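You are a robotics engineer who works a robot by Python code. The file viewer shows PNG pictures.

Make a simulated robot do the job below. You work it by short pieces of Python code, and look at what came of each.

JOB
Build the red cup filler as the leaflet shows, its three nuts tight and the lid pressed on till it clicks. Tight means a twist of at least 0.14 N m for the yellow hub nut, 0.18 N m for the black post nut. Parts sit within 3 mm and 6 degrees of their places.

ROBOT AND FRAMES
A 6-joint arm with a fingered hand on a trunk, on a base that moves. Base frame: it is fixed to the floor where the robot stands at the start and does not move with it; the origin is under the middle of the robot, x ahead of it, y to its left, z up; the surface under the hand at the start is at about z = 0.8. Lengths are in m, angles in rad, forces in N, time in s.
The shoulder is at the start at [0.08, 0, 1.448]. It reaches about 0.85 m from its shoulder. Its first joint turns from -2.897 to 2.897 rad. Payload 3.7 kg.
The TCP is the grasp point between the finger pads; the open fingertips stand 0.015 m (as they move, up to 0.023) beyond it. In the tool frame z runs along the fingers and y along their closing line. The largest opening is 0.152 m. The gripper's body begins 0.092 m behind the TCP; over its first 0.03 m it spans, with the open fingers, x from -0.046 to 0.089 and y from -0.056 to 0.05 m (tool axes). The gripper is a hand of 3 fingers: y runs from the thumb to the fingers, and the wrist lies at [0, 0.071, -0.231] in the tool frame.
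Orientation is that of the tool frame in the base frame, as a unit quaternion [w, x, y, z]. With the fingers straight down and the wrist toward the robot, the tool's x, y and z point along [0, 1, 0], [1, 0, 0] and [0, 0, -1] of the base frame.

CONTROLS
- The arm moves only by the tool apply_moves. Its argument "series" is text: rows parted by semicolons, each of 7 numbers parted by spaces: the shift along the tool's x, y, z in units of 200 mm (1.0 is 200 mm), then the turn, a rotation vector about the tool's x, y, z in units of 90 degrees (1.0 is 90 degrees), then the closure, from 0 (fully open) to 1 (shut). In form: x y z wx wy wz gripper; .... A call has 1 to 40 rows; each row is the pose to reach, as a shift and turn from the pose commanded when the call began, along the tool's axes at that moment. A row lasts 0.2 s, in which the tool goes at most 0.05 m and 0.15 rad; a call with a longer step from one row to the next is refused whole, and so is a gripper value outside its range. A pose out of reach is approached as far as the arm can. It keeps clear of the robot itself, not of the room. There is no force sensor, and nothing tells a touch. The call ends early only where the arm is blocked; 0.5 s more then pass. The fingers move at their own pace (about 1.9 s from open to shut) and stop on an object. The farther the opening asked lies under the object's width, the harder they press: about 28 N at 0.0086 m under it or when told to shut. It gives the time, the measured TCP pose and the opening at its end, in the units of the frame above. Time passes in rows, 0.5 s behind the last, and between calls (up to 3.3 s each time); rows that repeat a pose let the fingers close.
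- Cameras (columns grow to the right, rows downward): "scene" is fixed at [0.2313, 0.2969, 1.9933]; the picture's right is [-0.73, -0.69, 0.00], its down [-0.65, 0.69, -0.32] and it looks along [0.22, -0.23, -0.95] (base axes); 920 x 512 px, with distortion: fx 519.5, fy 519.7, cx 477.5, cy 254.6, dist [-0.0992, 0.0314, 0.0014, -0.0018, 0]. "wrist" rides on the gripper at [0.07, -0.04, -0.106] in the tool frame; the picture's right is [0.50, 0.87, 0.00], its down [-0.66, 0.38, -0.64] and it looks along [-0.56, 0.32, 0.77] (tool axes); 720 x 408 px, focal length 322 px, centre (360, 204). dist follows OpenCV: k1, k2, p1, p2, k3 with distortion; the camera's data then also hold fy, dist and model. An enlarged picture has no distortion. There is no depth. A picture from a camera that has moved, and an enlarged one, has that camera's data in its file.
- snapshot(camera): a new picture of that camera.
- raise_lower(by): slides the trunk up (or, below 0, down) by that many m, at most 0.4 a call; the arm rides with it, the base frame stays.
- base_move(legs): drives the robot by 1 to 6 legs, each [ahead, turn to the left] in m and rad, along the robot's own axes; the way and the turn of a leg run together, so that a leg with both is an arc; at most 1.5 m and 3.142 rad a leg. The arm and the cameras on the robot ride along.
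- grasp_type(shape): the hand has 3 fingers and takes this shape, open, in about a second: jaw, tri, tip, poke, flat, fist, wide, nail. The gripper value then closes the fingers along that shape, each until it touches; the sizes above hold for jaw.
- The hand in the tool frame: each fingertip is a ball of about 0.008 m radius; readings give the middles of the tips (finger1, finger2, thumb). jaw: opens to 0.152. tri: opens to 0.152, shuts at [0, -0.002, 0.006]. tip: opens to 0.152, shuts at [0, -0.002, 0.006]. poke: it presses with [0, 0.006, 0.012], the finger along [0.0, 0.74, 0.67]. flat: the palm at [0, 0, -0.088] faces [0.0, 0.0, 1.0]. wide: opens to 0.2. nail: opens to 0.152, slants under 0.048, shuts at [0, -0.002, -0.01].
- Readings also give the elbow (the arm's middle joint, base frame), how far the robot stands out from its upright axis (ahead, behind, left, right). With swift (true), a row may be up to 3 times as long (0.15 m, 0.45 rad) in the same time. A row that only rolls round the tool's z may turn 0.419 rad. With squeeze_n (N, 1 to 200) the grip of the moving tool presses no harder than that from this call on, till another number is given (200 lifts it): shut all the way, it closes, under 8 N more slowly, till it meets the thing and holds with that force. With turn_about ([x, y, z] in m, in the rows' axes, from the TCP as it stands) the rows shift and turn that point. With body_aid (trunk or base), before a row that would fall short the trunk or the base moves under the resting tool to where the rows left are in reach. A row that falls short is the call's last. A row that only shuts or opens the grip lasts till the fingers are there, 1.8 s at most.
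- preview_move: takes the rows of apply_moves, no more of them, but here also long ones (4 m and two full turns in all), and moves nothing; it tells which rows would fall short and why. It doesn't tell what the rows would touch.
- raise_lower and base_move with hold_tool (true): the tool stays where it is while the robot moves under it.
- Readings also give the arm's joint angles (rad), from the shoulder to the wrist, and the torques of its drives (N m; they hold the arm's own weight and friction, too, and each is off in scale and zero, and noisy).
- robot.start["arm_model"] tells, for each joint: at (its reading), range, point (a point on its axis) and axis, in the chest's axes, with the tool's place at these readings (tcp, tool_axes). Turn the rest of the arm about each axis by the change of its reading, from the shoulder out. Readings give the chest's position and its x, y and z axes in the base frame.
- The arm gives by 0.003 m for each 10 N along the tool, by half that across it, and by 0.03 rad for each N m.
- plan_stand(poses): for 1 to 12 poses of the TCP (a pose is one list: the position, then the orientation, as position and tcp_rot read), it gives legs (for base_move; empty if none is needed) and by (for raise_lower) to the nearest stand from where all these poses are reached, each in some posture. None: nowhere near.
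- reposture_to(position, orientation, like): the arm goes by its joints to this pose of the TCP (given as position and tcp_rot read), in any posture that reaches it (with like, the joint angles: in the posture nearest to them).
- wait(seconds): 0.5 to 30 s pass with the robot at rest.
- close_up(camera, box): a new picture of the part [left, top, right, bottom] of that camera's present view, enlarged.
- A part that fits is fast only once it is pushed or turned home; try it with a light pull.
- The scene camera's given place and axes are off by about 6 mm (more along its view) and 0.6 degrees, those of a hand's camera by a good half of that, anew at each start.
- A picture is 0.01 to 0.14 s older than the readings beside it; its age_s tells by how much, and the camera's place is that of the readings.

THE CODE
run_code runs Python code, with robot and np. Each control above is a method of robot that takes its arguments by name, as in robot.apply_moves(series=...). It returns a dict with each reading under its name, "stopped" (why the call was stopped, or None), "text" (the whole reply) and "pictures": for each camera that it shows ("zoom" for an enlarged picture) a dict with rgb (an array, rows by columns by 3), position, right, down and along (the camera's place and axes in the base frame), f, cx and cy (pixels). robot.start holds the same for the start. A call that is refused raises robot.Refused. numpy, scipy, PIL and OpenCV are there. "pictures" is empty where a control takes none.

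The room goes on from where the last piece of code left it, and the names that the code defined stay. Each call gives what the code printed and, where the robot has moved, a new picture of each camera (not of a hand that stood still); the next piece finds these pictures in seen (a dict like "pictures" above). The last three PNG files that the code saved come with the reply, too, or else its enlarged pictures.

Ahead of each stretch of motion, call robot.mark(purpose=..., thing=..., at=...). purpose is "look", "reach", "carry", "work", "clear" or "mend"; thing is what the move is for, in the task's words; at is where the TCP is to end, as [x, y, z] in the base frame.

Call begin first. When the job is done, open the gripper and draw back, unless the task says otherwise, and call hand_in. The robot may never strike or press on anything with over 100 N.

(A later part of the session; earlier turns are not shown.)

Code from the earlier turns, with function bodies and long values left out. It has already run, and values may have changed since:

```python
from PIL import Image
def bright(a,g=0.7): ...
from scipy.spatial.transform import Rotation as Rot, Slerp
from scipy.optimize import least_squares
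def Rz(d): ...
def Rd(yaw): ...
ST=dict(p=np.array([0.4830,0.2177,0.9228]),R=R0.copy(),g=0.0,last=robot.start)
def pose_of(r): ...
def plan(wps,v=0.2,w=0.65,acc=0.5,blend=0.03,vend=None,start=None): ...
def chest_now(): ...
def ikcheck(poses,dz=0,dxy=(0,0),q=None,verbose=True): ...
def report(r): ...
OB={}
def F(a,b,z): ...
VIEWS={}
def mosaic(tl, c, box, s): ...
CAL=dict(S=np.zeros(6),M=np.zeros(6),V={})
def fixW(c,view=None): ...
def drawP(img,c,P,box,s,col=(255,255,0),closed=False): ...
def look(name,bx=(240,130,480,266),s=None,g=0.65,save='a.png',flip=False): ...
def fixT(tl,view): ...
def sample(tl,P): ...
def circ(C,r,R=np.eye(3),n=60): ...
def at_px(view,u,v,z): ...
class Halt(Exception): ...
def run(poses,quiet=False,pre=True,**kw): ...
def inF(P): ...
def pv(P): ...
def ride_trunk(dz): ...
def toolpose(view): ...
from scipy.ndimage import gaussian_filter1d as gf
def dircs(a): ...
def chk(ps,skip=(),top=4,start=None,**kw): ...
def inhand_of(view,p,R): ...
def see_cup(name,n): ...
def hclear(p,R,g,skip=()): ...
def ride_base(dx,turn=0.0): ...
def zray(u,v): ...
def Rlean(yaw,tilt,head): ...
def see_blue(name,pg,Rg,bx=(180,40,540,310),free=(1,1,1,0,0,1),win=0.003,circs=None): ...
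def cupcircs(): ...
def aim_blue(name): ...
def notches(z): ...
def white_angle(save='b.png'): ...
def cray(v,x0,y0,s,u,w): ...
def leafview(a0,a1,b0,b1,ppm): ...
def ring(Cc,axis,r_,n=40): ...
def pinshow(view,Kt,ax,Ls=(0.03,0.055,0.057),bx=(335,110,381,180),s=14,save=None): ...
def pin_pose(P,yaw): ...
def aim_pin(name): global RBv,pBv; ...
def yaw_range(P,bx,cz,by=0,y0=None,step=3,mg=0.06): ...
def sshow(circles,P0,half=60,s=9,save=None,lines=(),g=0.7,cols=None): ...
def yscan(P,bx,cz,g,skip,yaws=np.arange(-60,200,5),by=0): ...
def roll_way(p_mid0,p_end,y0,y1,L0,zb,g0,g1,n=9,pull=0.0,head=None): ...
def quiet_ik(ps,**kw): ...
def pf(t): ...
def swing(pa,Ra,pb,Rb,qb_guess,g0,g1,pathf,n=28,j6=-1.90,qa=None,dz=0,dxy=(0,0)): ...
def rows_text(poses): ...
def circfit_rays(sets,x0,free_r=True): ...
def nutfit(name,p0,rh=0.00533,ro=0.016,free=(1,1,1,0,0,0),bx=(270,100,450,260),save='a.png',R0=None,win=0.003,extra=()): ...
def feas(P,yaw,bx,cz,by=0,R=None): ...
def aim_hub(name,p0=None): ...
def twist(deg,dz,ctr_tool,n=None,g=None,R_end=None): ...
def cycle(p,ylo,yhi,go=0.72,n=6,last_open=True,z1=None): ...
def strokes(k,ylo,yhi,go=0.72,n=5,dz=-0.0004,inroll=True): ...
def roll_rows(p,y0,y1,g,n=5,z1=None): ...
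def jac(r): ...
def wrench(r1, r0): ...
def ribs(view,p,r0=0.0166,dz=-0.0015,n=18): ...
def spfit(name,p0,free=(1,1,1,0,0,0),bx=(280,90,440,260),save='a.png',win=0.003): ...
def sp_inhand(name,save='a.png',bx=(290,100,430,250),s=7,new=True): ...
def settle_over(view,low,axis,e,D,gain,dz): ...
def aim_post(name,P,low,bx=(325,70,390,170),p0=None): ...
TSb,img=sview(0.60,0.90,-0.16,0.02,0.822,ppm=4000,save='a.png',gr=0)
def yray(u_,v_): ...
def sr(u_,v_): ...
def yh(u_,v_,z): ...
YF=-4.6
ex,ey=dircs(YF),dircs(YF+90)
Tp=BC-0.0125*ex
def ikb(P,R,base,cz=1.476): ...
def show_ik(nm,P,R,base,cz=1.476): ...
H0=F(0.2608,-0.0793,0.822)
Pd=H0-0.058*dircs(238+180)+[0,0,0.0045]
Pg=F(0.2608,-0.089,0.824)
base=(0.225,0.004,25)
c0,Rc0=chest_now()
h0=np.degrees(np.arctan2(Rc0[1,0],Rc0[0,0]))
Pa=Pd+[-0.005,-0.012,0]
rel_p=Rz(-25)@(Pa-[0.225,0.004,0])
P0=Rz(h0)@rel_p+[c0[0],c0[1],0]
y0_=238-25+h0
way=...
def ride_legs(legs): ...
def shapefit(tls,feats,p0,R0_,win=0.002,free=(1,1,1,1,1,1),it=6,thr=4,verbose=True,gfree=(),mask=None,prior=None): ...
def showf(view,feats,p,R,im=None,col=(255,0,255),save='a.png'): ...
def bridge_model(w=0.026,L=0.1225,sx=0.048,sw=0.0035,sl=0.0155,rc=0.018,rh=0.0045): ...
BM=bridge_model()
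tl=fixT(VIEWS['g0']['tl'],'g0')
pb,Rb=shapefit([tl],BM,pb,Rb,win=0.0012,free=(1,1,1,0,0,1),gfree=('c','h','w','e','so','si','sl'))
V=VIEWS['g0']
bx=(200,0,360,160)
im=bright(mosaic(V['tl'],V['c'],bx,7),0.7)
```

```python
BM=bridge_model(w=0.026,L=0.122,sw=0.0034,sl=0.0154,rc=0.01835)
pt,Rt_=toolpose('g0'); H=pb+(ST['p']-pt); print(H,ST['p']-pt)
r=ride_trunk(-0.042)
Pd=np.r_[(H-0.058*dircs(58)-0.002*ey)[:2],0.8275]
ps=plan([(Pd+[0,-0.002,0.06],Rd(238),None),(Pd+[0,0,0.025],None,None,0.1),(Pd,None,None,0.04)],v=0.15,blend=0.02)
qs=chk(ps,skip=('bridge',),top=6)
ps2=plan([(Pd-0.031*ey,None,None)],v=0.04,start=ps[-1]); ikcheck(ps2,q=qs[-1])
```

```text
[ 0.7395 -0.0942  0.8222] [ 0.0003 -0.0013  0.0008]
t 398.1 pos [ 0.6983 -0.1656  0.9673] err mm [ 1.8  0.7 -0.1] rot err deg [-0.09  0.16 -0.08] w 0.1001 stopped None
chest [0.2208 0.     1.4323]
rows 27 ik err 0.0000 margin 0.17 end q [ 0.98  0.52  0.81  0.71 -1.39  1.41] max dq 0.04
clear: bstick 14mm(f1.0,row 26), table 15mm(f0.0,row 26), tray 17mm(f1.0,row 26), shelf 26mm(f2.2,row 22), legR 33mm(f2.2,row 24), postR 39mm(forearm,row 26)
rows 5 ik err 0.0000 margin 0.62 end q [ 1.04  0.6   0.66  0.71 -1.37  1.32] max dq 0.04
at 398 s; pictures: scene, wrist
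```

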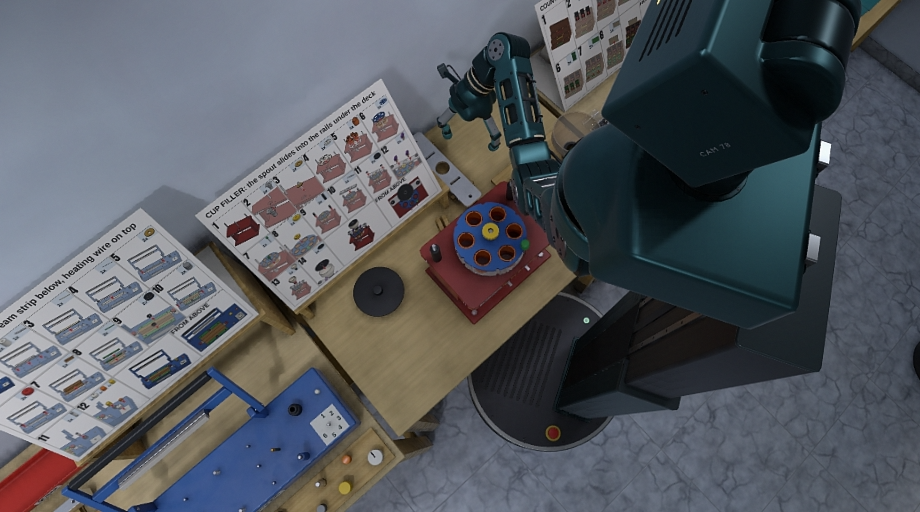

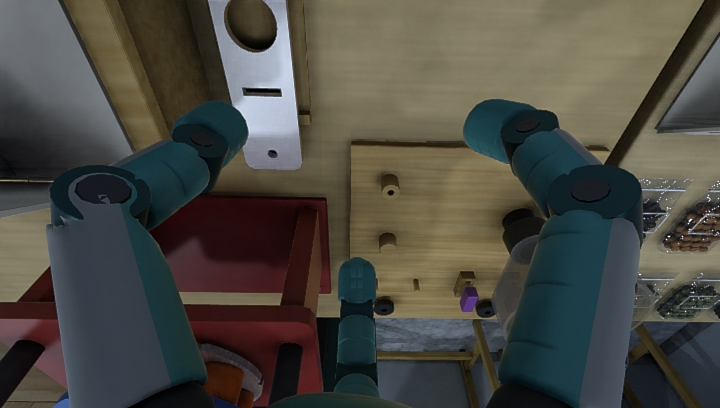

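```python
print(ST['last']['fingertips'])
r=run(ps); print(r['joint torques'],r['elbow'])
def brfit(name,p0,R0,bx=(0,0,480,340),s=2.9,free=(1,1,1,0,0,1),win=0.003,save='a.png'):
    look(name,bx,s=s,save=None,g=0.7); CAL['V'][name]=np.zeros(6); tl=fixT(VIEWS[name]['tl'],name); pt,Rt_=toolpose(name)
    p,R=shapefit([tl],BM,p0,R0,win=win,free=free,it=7); showf(name,BM,p,R,save=save)
    print('plate in F',np.round(inF(p),1),'in tool',(Rt_.T@(p-pt)*1000).round(1))
    return p,R,pt,Rt_
pb,Rb,pt,Rt_=brfit('g1',pb,Rb)
print('thumb - hole',((pt+Rt_@np.array(r['fingertips'][2])-pb)@Rb*1000).round(1))
```

```text
[[0.0511, 0.029, 0.0062], [-0.0506, 0.0291, 0.0063], [-0.0001, -0.0567, 0.0059]]
t 400.3 pos [ 0.7076 -0.1452  0.8282] err mm [-1.   0.2  0.7] rot err deg [-0.02  0.36 -0.41] w 0.1001 stopped None
[-1.24, 15.94, 0.91, 2.6, 0.16, -0.27, 0.21] [0.4638, -0.0761, 1.1553]
g1 mount [ 0.0708 -0.0401 -0.1035]
edges 557 inl 0.97 p [ 0.7385 -0.0942  0.8208] tilt [0. 0.] ang -4.58 {}
plate in F [ 259.5  -79.5 -128.8] in tool [ -1.3 -60.3   5.6]
thumb - hole [-0.6 -3.7 -0.3]
at 400 s; pictures: scene, wrist, a.png
```

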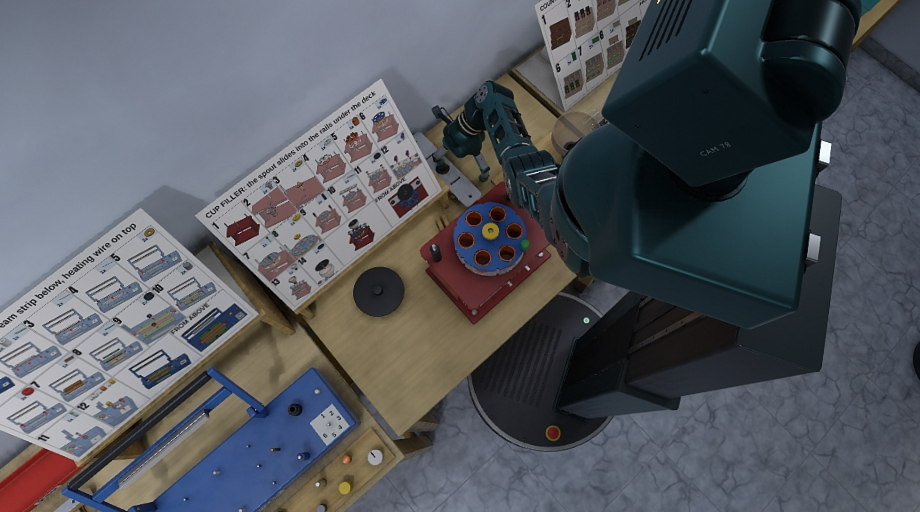

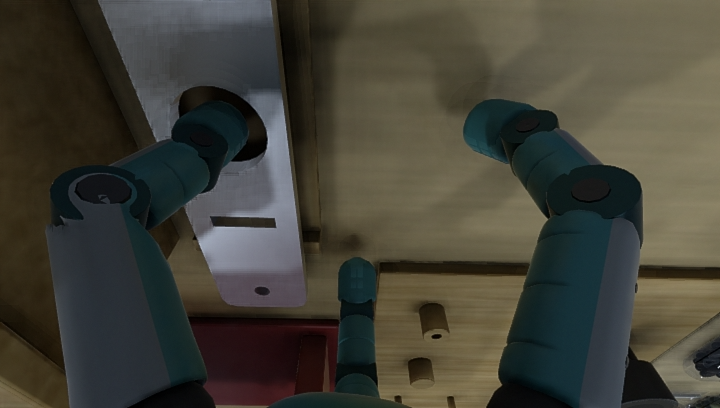

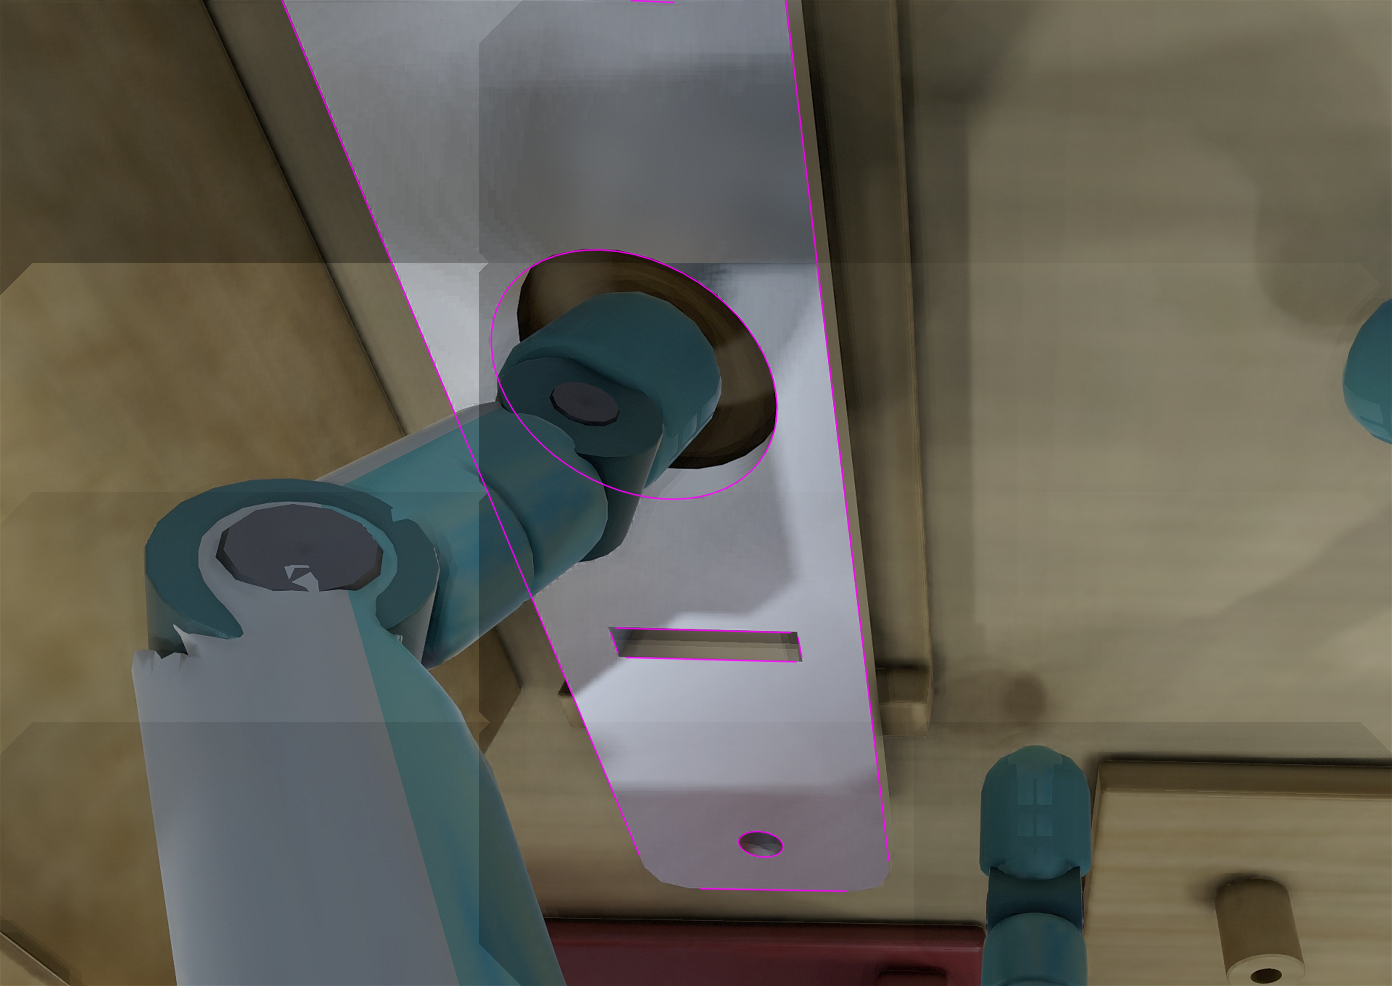

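```python
print(np.round(inF(at_px('g0',705,248,0.809)),1), np.round(inF(pt+Rt_@np.array(r['fingertips'][1])),1))
robot.mark(purpose='work',thing='grey bridge plate',at=[float(v) for v in ST['p']-0.029*ey])
p1=ST['p']+[0,0,-0.0025]
ps=plan([(p1-0.004*ey,None,None),(p1-0.029*ey,None,None)],v=0.03,blend=0.002)
r=run(ps); print(r['joint torques'],r['fingertips'])
pb,Rb,pt,Rt_=brfit('g2',pb-0.021*ey,Rb,win=0.004)
print('thumb - hole',((pt+Rt_@np.array(r['fingertips'][2])-pb)@Rb*1000).round(1))
```

```text
[ 159.5 -149.7 -140.6] [ 174.2 -135.6 -128.8]
t 401.8 pos [ 0.706  -0.1738  0.8257] err mm [-0.3  0.5  0.7] rot err deg [-0.02  0.36 -0.41] w 0.1016 stopped None
[-1.18, 17.57, 1.34, 2.16, 0.08, -0.1, 0.1] [[0.0511, 0.029, 0.0062], [-0.0506, 0.0291, 0.0063], [0.0, -0.0588, 0.0054]]
g2 mount [ 0.0691 -0.041  -0.1049]
edges 397 inl 0.74 p [ 0.7385 -0.1123  0.8212] tilt [0. 0.] ang -6.53 {}
plate in F [ 260.9  -97.5 -128.4] in tool [ -4.  -68.8   4.1]
thumb - hole [ -0.7 -10.7  -1.3]
at 402 s; pictures: scene, wrist, a.png
```

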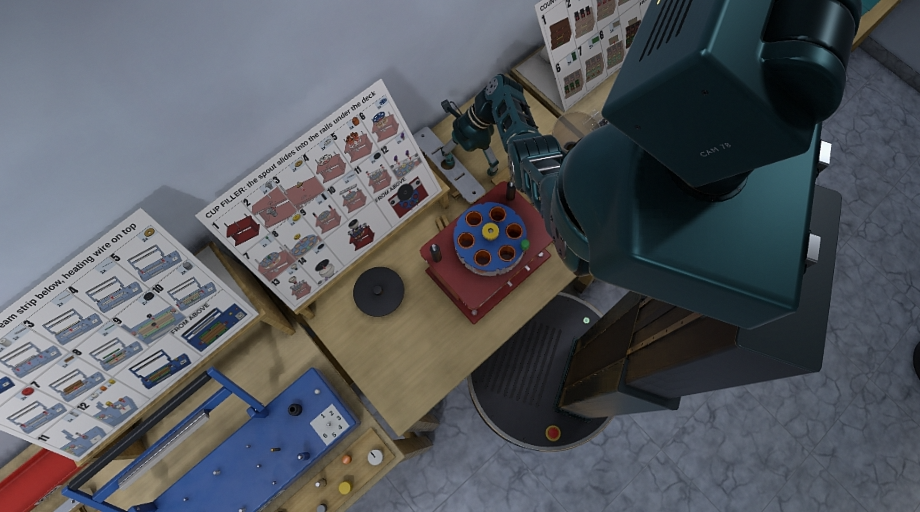

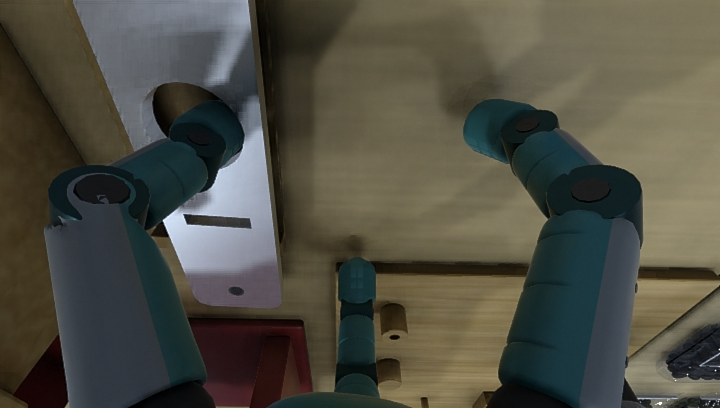

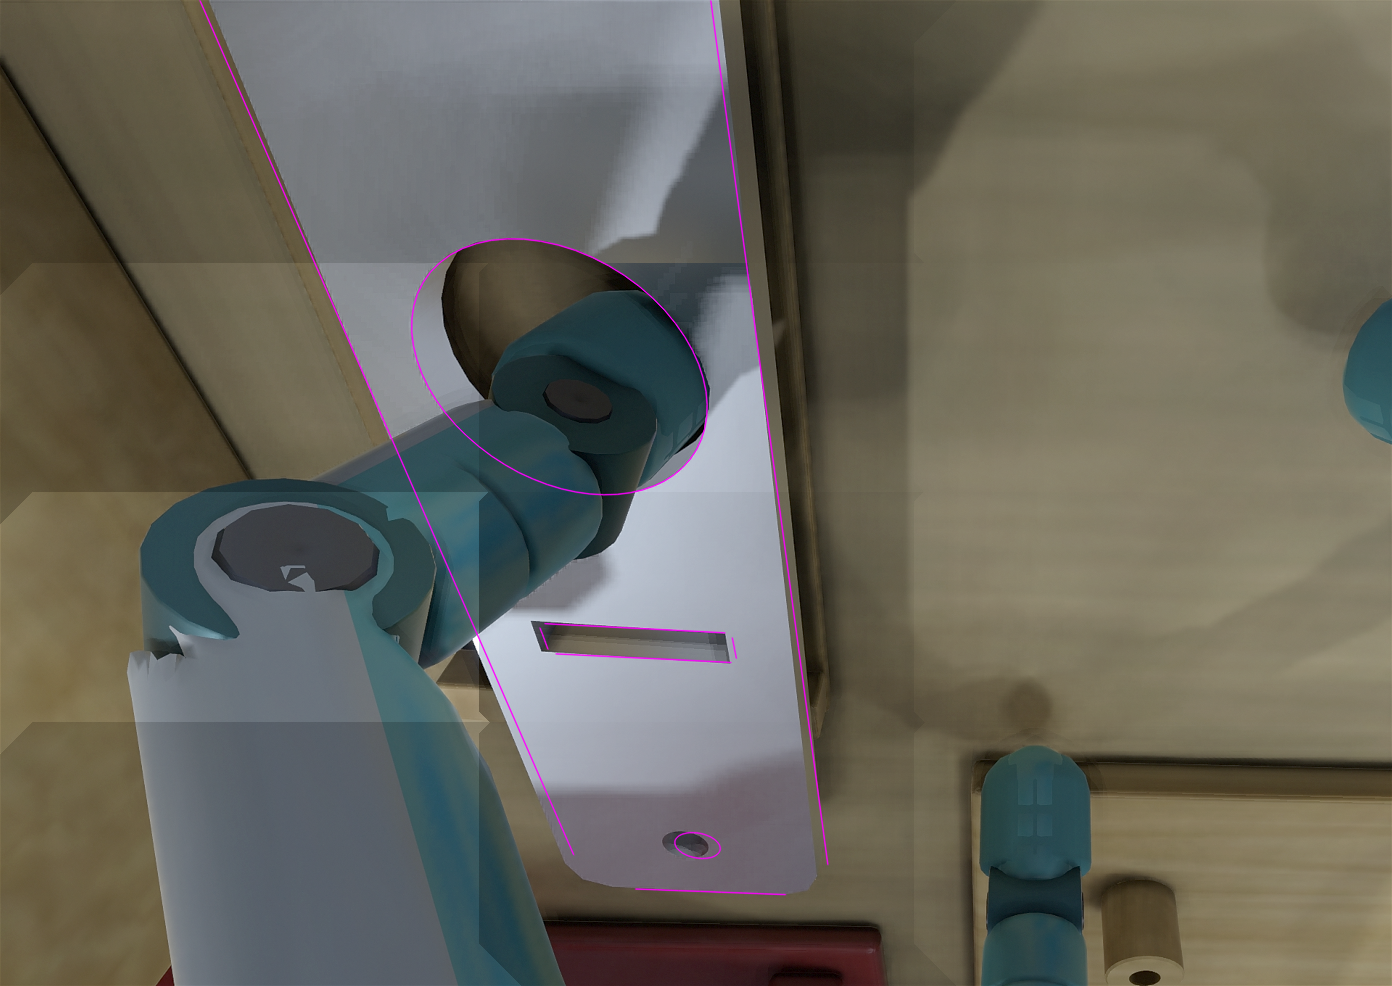

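```python
tl=fixT(VIEWS['g2']['tl'],'g2')
pb,Rb=shapefit([tl],BM,pb,Rz(-7.8),win=0.0015,free=(1,1,1,0,0,1),it=7); showf('g2',BM,pb,Rb)
ab=np.degrees(np.arctan2(Rb[1,0],Rb[0,0])); pt,Rt_=toolpose('g2'); off=ST['p']-pt; print(off*1000)
print('panel line in this view',[np.round(inF(at_px('g2',u_,v_,0.7993-0.0008)),1) for u_,v_ in ((5,68),(250,475))])
OB['bridge']=('b',pb+[0,0,-0.0032],np.array([0.122,0.026,0.004]),Rb)
for gopen in (0.34,0.38):
  for dy in (0.0125,0.011,0.009):
    Pg=np.r_[(pb+dy*Rb[:,1])[:2],0.824]; R=Rd(ab+210)
    print(gopen,dy,np.round(inF(Pg),1),hclear(Pg,R,gopen,skip=('table',)),'|',hclear(Pg+[0,0,0.022],R,gopen,skip=('bridge',)))
```

```text
edges 554 inl 0.96 p [ 0.7385 -0.1122  0.8211] tilt [0. 0.] ang -7.78 {}
[ 1.164  -1.7821 -0.4199]
panel line in this view [array([ 290.3,  -26.8, -151.1]), array([ 228.5,  -26.5, -151.1])]
0.34 0.0125 [ 261.6  -85.  -125.6] shelf/f1.2 4.9 bridge/f2.0 6.5 legR/f1.2 7.4 | shelf/f1.2 0.5 legR/f1.2 9.0 bstick2/f2.0 21.4
0.34 0.011 [ 261.5  -86.4 -125.6] bridge/f2.0 5.1 shelf/f1.2 6.4 legR/f1.2 8.9 | shelf/f1.2 1.9 legR/f1.2 10.4 bstick2/f2.0 21.5
0.34 0.009 [ 261.4  -88.4 -125.6] bridge/f2.0 3.1 shelf/f1.2 8.3 bstick2/f2.0 9.1 | shelf/f1.2 3.9 legR/f1.2 12.3 bstick2/f2.0 21.6
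0.38 0.0125 [ 261.6  -85.  -125.6] shelf/f1.2 5.0 bridge/f2.0 5.1 legR/f1.2 7.6 | shelf/f1.2 0.6 legR/f1.2 9.1 bstick2/f2.0 23.1
0.38 0.011 [ 261.5  -86.4 -125.6] bridge/f2.0 3.7 shelf/f1.2 6.5 legR/f1.2 9.1 | shelf/f1.2 2.1 legR/f1.2 10.5 bstick2/f2.0 23.2
0.38 0.009 [ 261.4  -88.4 -125.6] bridge/f2.0 1.7 shelf/f1.2 8.5 legR/f1.2 11.1 | shelf/f1.2 4.1 legR/f1.2 12.4 bstick2/f2.0 23.2
at 402 s; pictures: a.png
```

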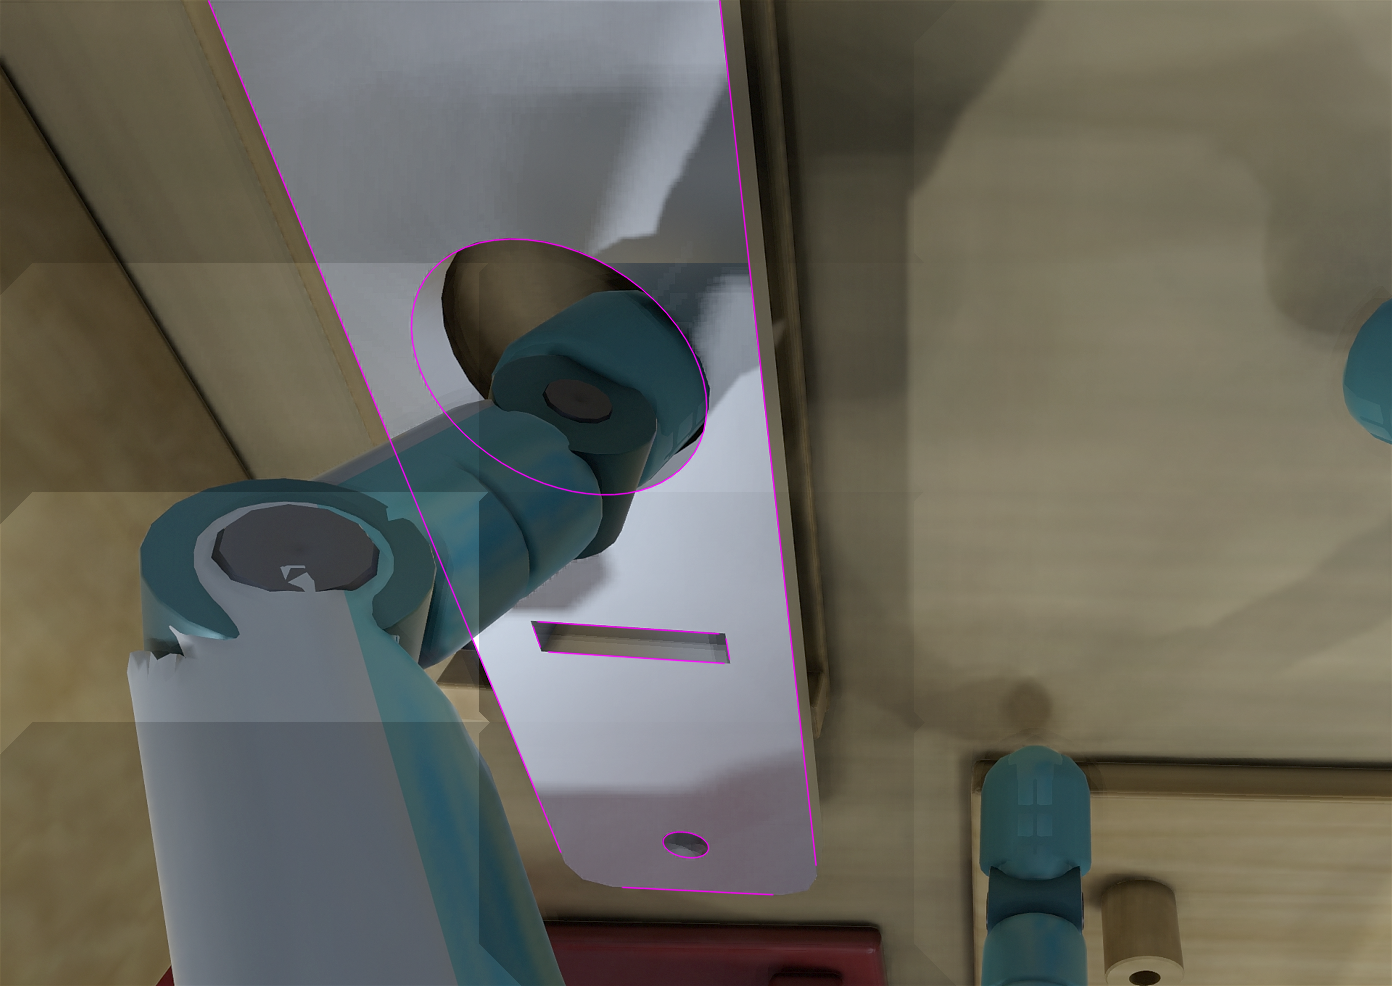

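```python
print('stand edge g1',[np.round(inF(at_px('g1',u_,v_,0.801)),1) for u_,v_ in ((903,50),(932,700))],'g2',[np.round(inF(at_px('g2',u_,v_,0.801)),1) for u_,v_ in ((776,50),(828,690))])
r=run(plan([(ST['p']-0.0065*ey,None,None)],v=0.02))
pb,Rb,pt,Rt_=brfit('g3',pb-0.0065*ey,Rz(-8.5),win=0.003)
```

```text
stand edge g1 [array([ 296.9, -115.1, -148.6]), array([ 177.9, -114. , -148.6])] g2 [array([ 296.4, -126.2, -148.6]), array([ 181.4, -119.8, -148.6])]
t 402.7 pos [ 0.7055 -0.1814  0.8268] err mm [-0.3 -0.6  1.8] rot err deg [-0.05  0.25 -0.41] w 0.1017 stopped None
g3 mount [ 0.0711 -0.0404 -0.1048]
edges 564 inl 0.97 p [ 0.7393 -0.1213  0.8216] tilt [0. 0.] ang -8.06 {}
plate in F [ 262.4 -106.4 -128. ] in tool [ -3.9 -68.9   4.8]
at 403 s; pictures: scene, wrist, a.png
```

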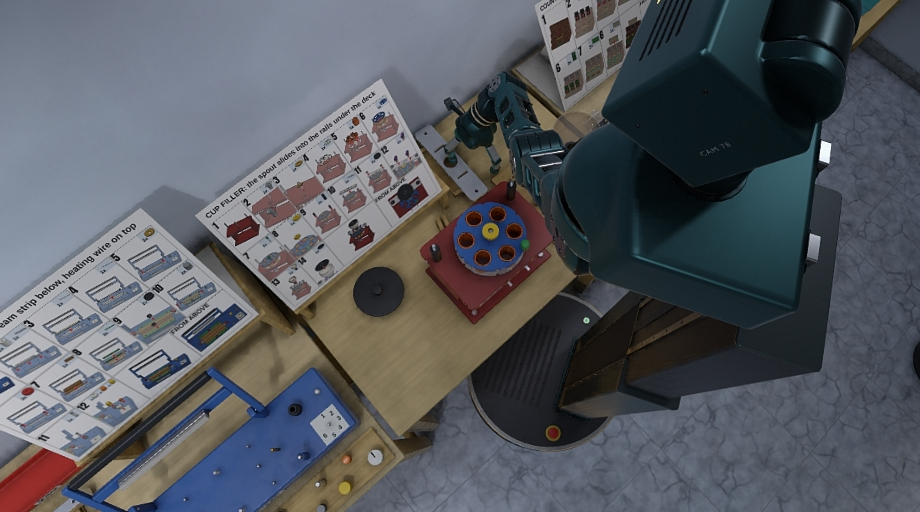

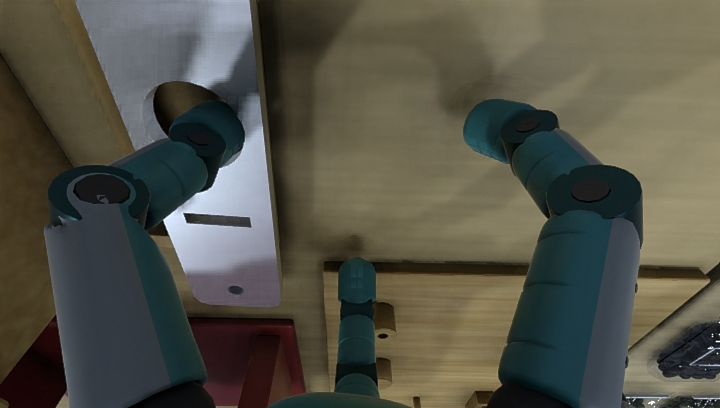

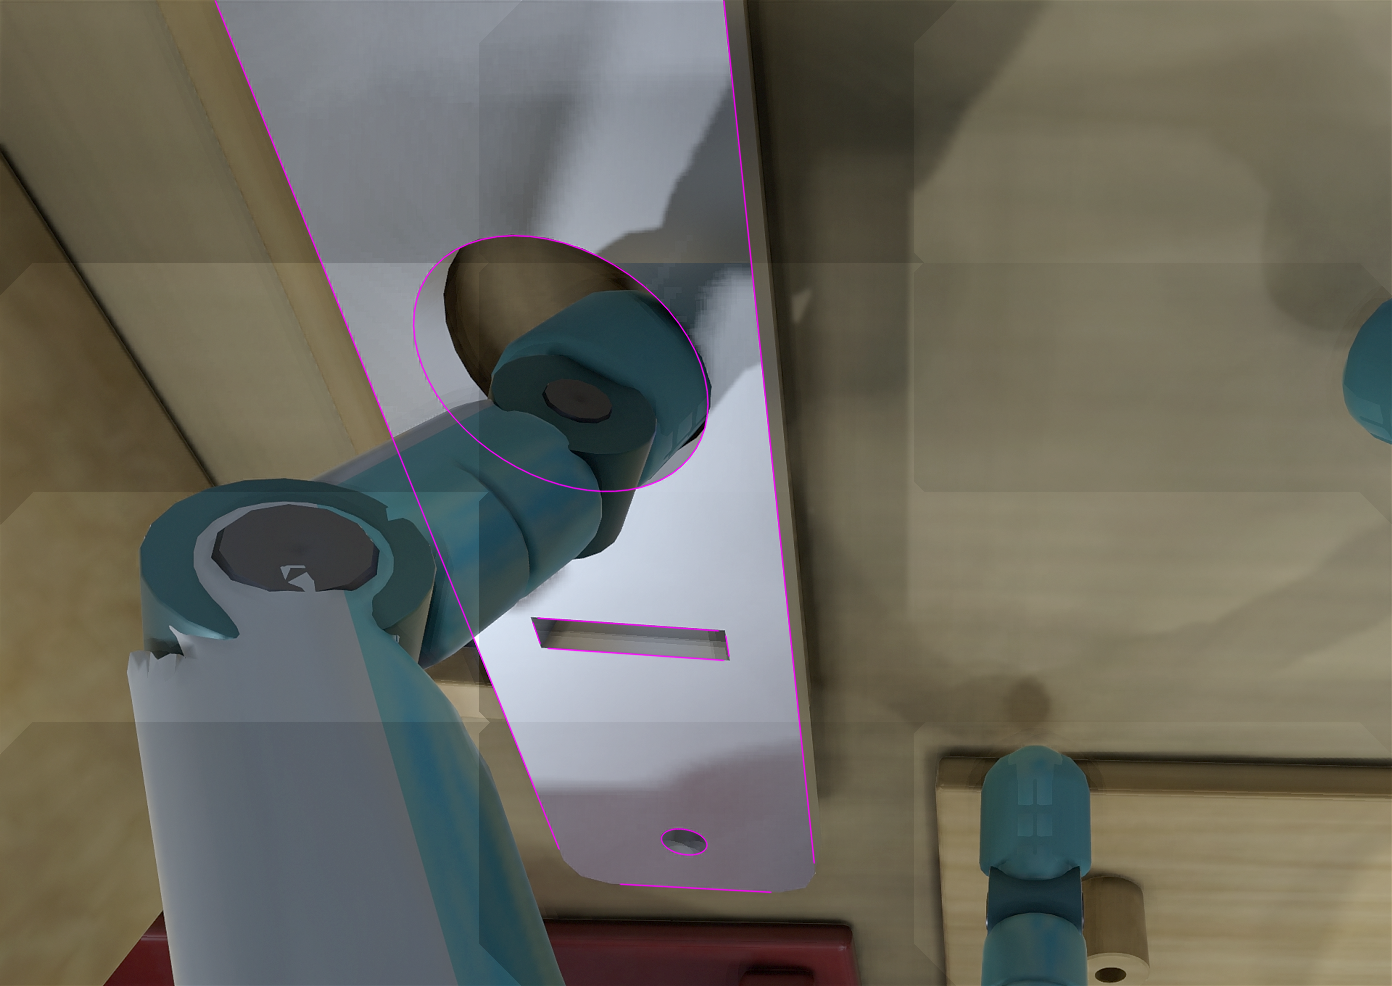

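```python
ab=np.degrees(np.arctan2(Rb[1,0],Rb[0,0])); off=ST['p']-pt
OB['bridge']=('b',pb+[0,0,-0.0035],np.array([0.122,0.026,0.004]),Rb)
Pg=np.r_[(pb+0.012*Rb[:,1]+off*0.5)[:2],0.847]; Rg=Rd(ab+210)
ps=plan([(ST['p']+0.005*ey+[0,0,0.004],None,None,0.05),(ST['p']+0.008*ey+[0,0,0.025],None,None,0.08),(Pg-0.012*ey+[0,0,0.003],Rg,None),(Pg,None,None,0.04)],v=0.14,blend=0.008)
qs=chk(ps,skip=(),top=7)
chk([(Pg-[0,0,0.023],Rg,0.34)],start=ps[-1],q=qs[-1],top=7)
for x in ps: print(hclear(*x,skip=('table','tray','bstick','bstick2')))
```

```text
rows 30 ik err 0.0000 margin 0.55 end q [ 0.84  0.37  1.14  0.56 -1.06  2.18] max dq 0.05
clear: bridge -9mm(f2.0,row 0), shelf 9mm(f1.2,row 29), tray 12mm(f1.0,row 0), table 14mm(f0.0,row 0), legR 18mm(f1.2,row 29), bstick2 21mm(f2.0,row 29), bstick 21mm(f1.0,row 14)
rows 3 ik err 0.0000 margin 0.84 end q [ 0.84  0.4   1.01  0.59 -0.97  2.11] max dq 0.04
clear: bridge 6mm(f2.0,row 2), bstick2 7mm(f2.0,row 2), shelf 9mm(f1.2,row 0), table 11mm(f0.0,row 2), bstick 13mm(f1.0,row 2), legR 16mm(f1.2,row 1), postR 25mm(forearm,row 2)
bridge/f2.0 -4.8 pinh/f1.1 37.3 wall/cam 45.1
bridge/f2.0 9.4 pinh/f1.0 43.3 wall/cam 45.0
bridge/f2.0 13.7 wall/cam 41.6 shelf/f2.2 49.3
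bridge/f2.0 13.7 wall/cam 36.9 shelf/f2.2 43.5
bridge/f1.0 13.7 wall/cam 33.6 shelf/f2.2 38.5
bridge/f1.0 13.7 wall/cam 31.6 shelf/f2.2 34.2
bridge/f1.0 13.7 shelf/f2.2 30.6 wall/cam 30.9
bridge/f1.0 13.7 shelf/f1.2 22.1 legR/f1.2 30.7
bridge/f1.0 14.2 shelf/f1.2 15.5 legR/f1.2 24.1
shelf/f1.2 9.3 bridge/f1.0 16.2 legR/f1.2 17.7
at 403 s; pictures: none, as the robot has not moved
```

```python
robot.mark(purpose='reach',thing='grey bridge plate',at=[float(Pg[0]),float(Pg[1]),0.824])
r=run(ps)
pb,Rb,pt,Rt_=brfit('g4',pb,Rb,bx=(120,0,600,340))
def tips_in_plate(r,pb,Rb,pt,Rt_):
    T=(pt+np.array(r['fingertips'])@Rt_.T-pb)@Rb; print('tips in plate mm\n',(T*1000).round(1),'tcp',((pt-pb)@Rb*1000).round(1),'yaw rel %.2f'%(np.degrees(np.arctan2((Rb.T@Rt_)[1,1],(Rb.T@Rt_)[0,1]))%360),'lean',np.degrees(-(Rb.T@Rt_)[:2,2]).round(2)); return T
T=tips_in_plate(r,pb,Rb,pt,Rt_)
```

```text
t 405.1 pos [ 0.7415 -0.1079  0.8465] err mm [ 0.5  1.1 -0.5] rot err deg [-0.32  0.35  0.07] w 0.1013 stopped None
g4 mount [ 0.0699 -0.0386 -0.1044]
edges 731 inl 0.96 p [ 0.7377 -0.121   0.8209] tilt [0. 0.] ang -8.07 {}
plate in F [ 260.8 -106.3 -128.7] in tool [11.7  6.5 25.1]
tips in plate mm
 [[  0.3 -45.3  19. ]
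 [-50.5  42.8  18.9]
 [ 50.4  42.4  18.4]] tcp [-0.  13.5 25. ] yaw rel 209.93 lean [0.35 0.2 ]
at 405 s; pictures: scene, wrist, a.png
```

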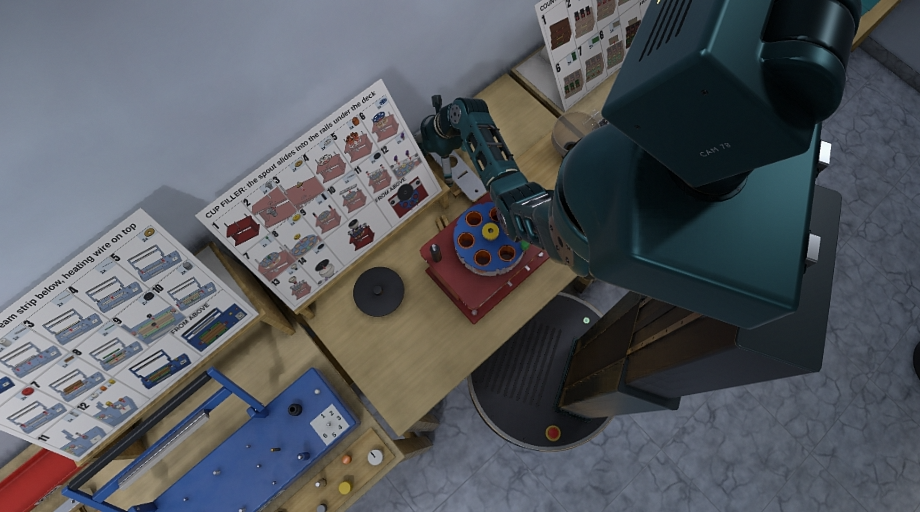

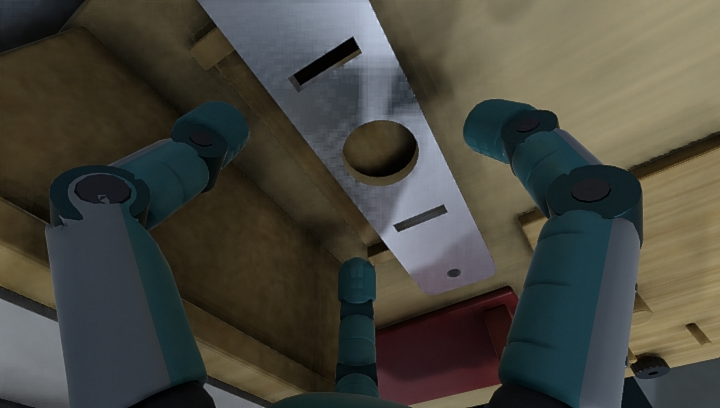

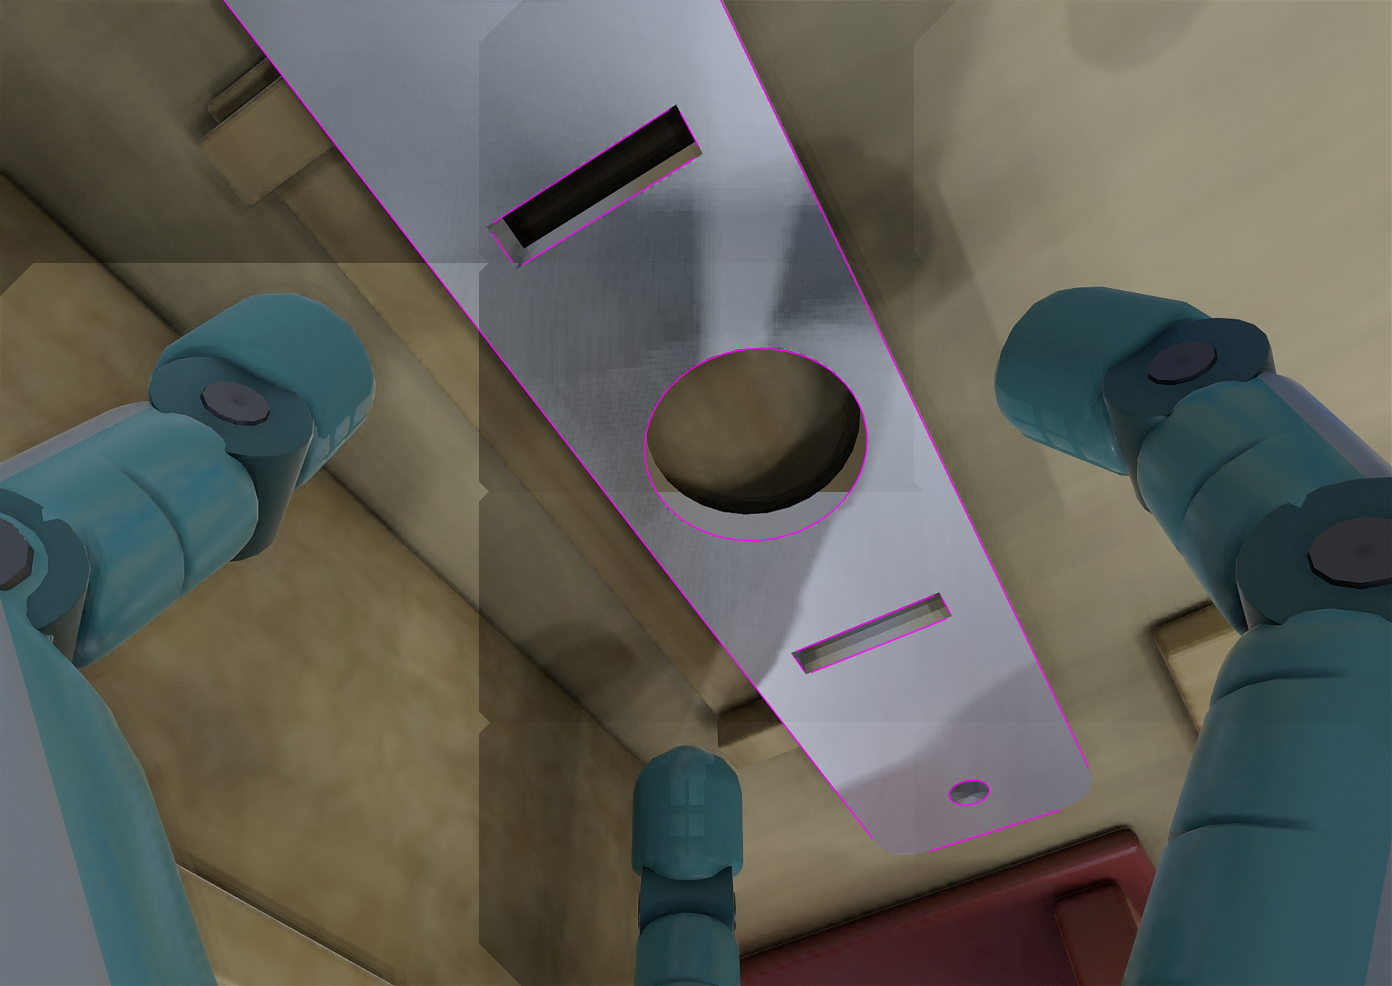

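```python
p1=ST['p']-0.0008*Rb[:,1]+[0,0,-0.0226]
ps=plan([(p1,None,None)],v=0.05)
r=run(ps+[(p1,ST['R'],0.42),(p1,ST['R'],1.0)],squeeze_n=20); print(r['joint torques'],r['fingertips']); r_g=r
pb,Rb,pt,Rt_=brfit('g5',pb,Rb,bx=(120,0,600,340),free=(1,1,1,1,1,1))
T=tips_in_plate(r,pb,Rb,pt,Rt_)
```

```text
t 407.5 pos [ 0.7404 -0.1074  0.8219] err mm [-0.5  2.4 -2.5] rot err deg [-0.16  0.38  0.23] w 0.0697 stopped None
[-0.59, 15.23, 1.05, 2.74, -0.03, 0.35, 0.07] [[0.0413, 0.0228, 0.0057], [-0.0382, 0.0224, 0.0067], [-0.0007, -0.0399, 0.0062]]
g5 mount [ 0.0711 -0.0396 -0.1056]
edges 744 inl 0.99 p [ 0.7375 -0.1209  0.8206] tilt [-0.05 -0.06] ang -8.21 {}
plate in F [ 260.5 -106.2 -129. ] in tool [10.9  7.2  1.7]
tips in plate mm
 [[  1.8 -34.2  -3.8]
 [-37.9  34.7  -5. ]
 [ 34.8  33.7  -4.9]] tcp [ 0.7 13.   1.6] yaw rel 210.23 lean [0.35 0.3 ]
at 408 s; pictures: scene, wrist, a.png
```

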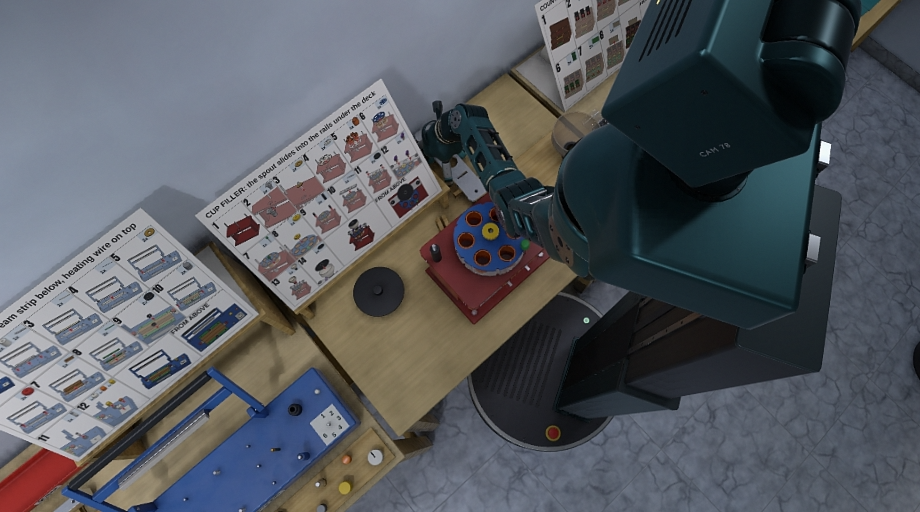

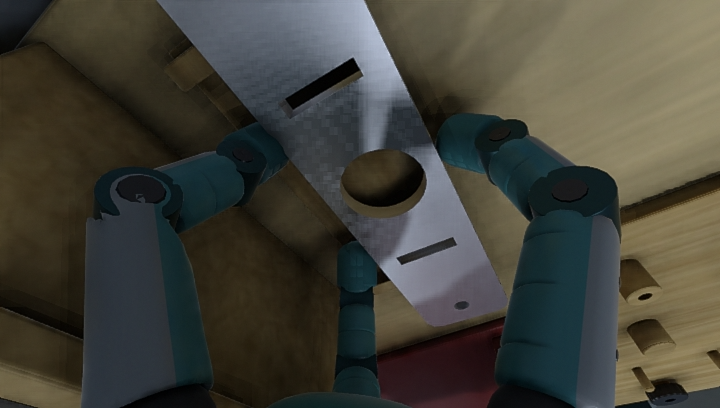

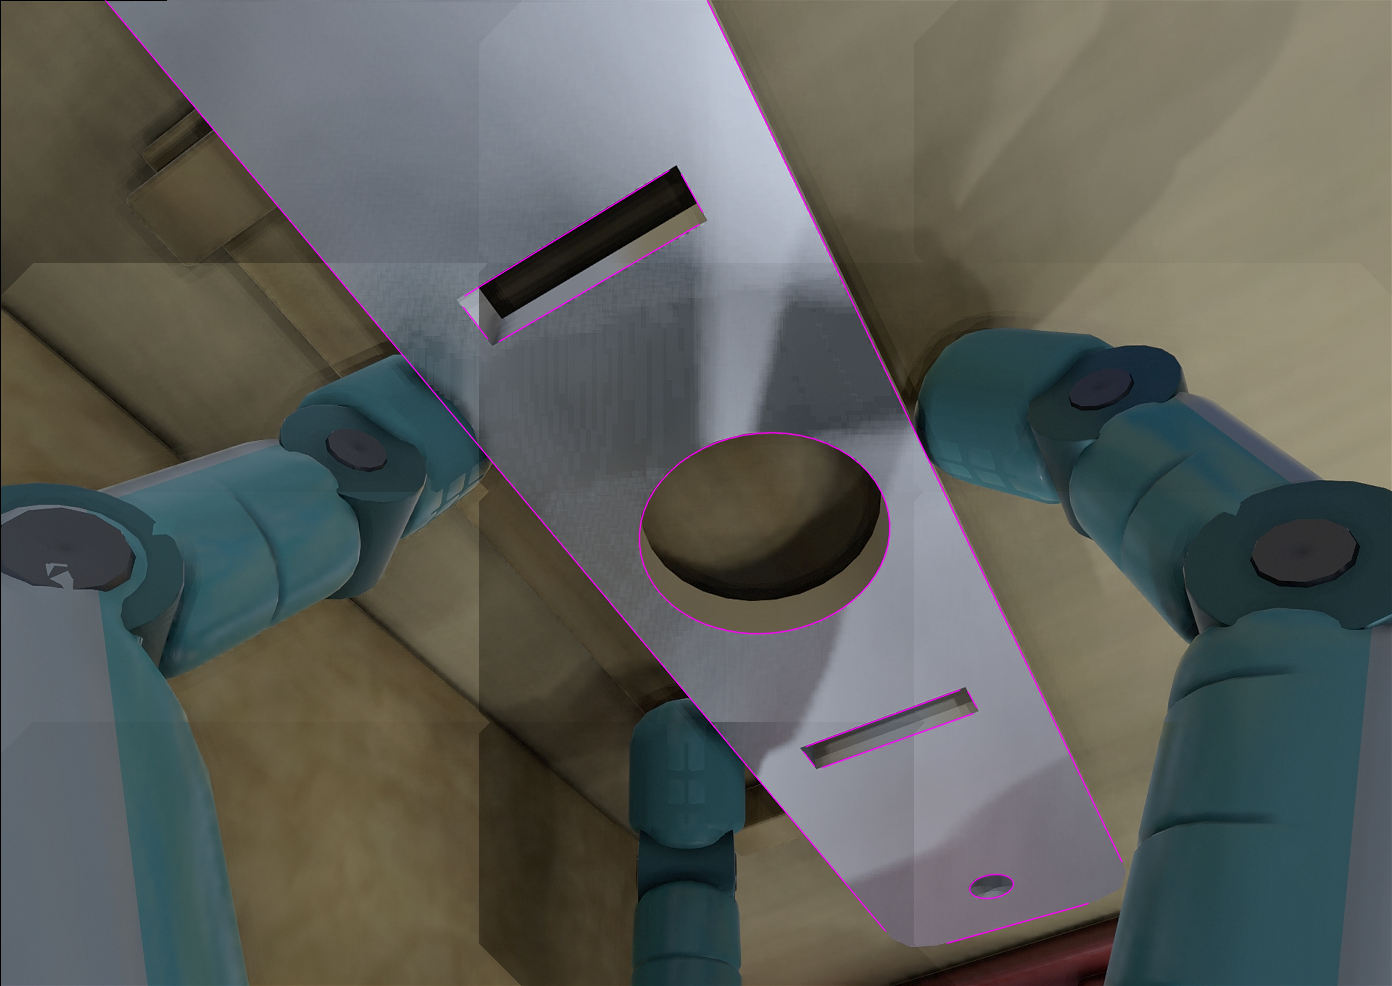

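```python
ihb0=inhand_of('g5',pb,Rb); OB.pop('bridge')
robot.mark(purpose='carry',thing='grey bridge plate',at=[float(Tp[0]),float(Tp[1]),1.017])
r=run(plan([(ST['p']+[0,0,0.005]-0.001*ex,None,None,0.03),(ST['p']+[0,0,0.018]-0.008*ex-0.008*ey,None,None)],v=0.05,blend=0.003)); print(r['joint torques'],r['fingertips'])
def br_inhand(name,ih_,bx=(120,0,600,340),s=2.9,save='a.png',win=0.002):
    look(name,bx,s=s,save=None,g=0.7); CAL['V'][name]=np.zeros(6); tl=fixT(VIEWS[name]['tl'],name); pt,Rt_=toolpose(name)
    p,R=shapefit([tl],BM,pt+Rt_@ih_[0],Rt_@ih_[1],win=win,it=7); im=showf(name,BM,p,R,save=save); ih2=inhand_of(name,p,R)
    print('in tool',(ih2[0]*1000).round(2),'change',((ih2[0]-ih_[0])*1000).round(2),np.degrees(Rot.from_matrix(ih_[1].T@ih2[1]).as_rotvec()).round(2))
    return p,R,ih2,im
pb,Rb,ihb,_=br_inhand('g6',ihb0)
```

```text
t 408.5 pos [ 0.7334 -0.1161  0.8413] err mm [ 1.1  1.  -1.1] rot err deg [-0.06  0.32  0.07] w 0.0603 stopped None
[-1.3, 16.15, 1.2, 3.58, 0.13, 0.41, 0.14] [[0.0418, 0.0232, 0.0068], [-0.0255, 0.014, 0.0025], [-0.0005, -0.0286, 0.0031]]
g6 mount [ 0.0692 -0.04   -0.105 ]
edges 325 inl 0.88 p [ 0.7293 -0.1301  0.8395] tilt [-1.07 -2.48] ang -8.38 {}
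in tool [12.74  8.47  1.72] change [1.87 1.31 0.03] [ 2.5  -0.72 -0.07]
at 409 s; pictures: scene, wrist, a.png
```

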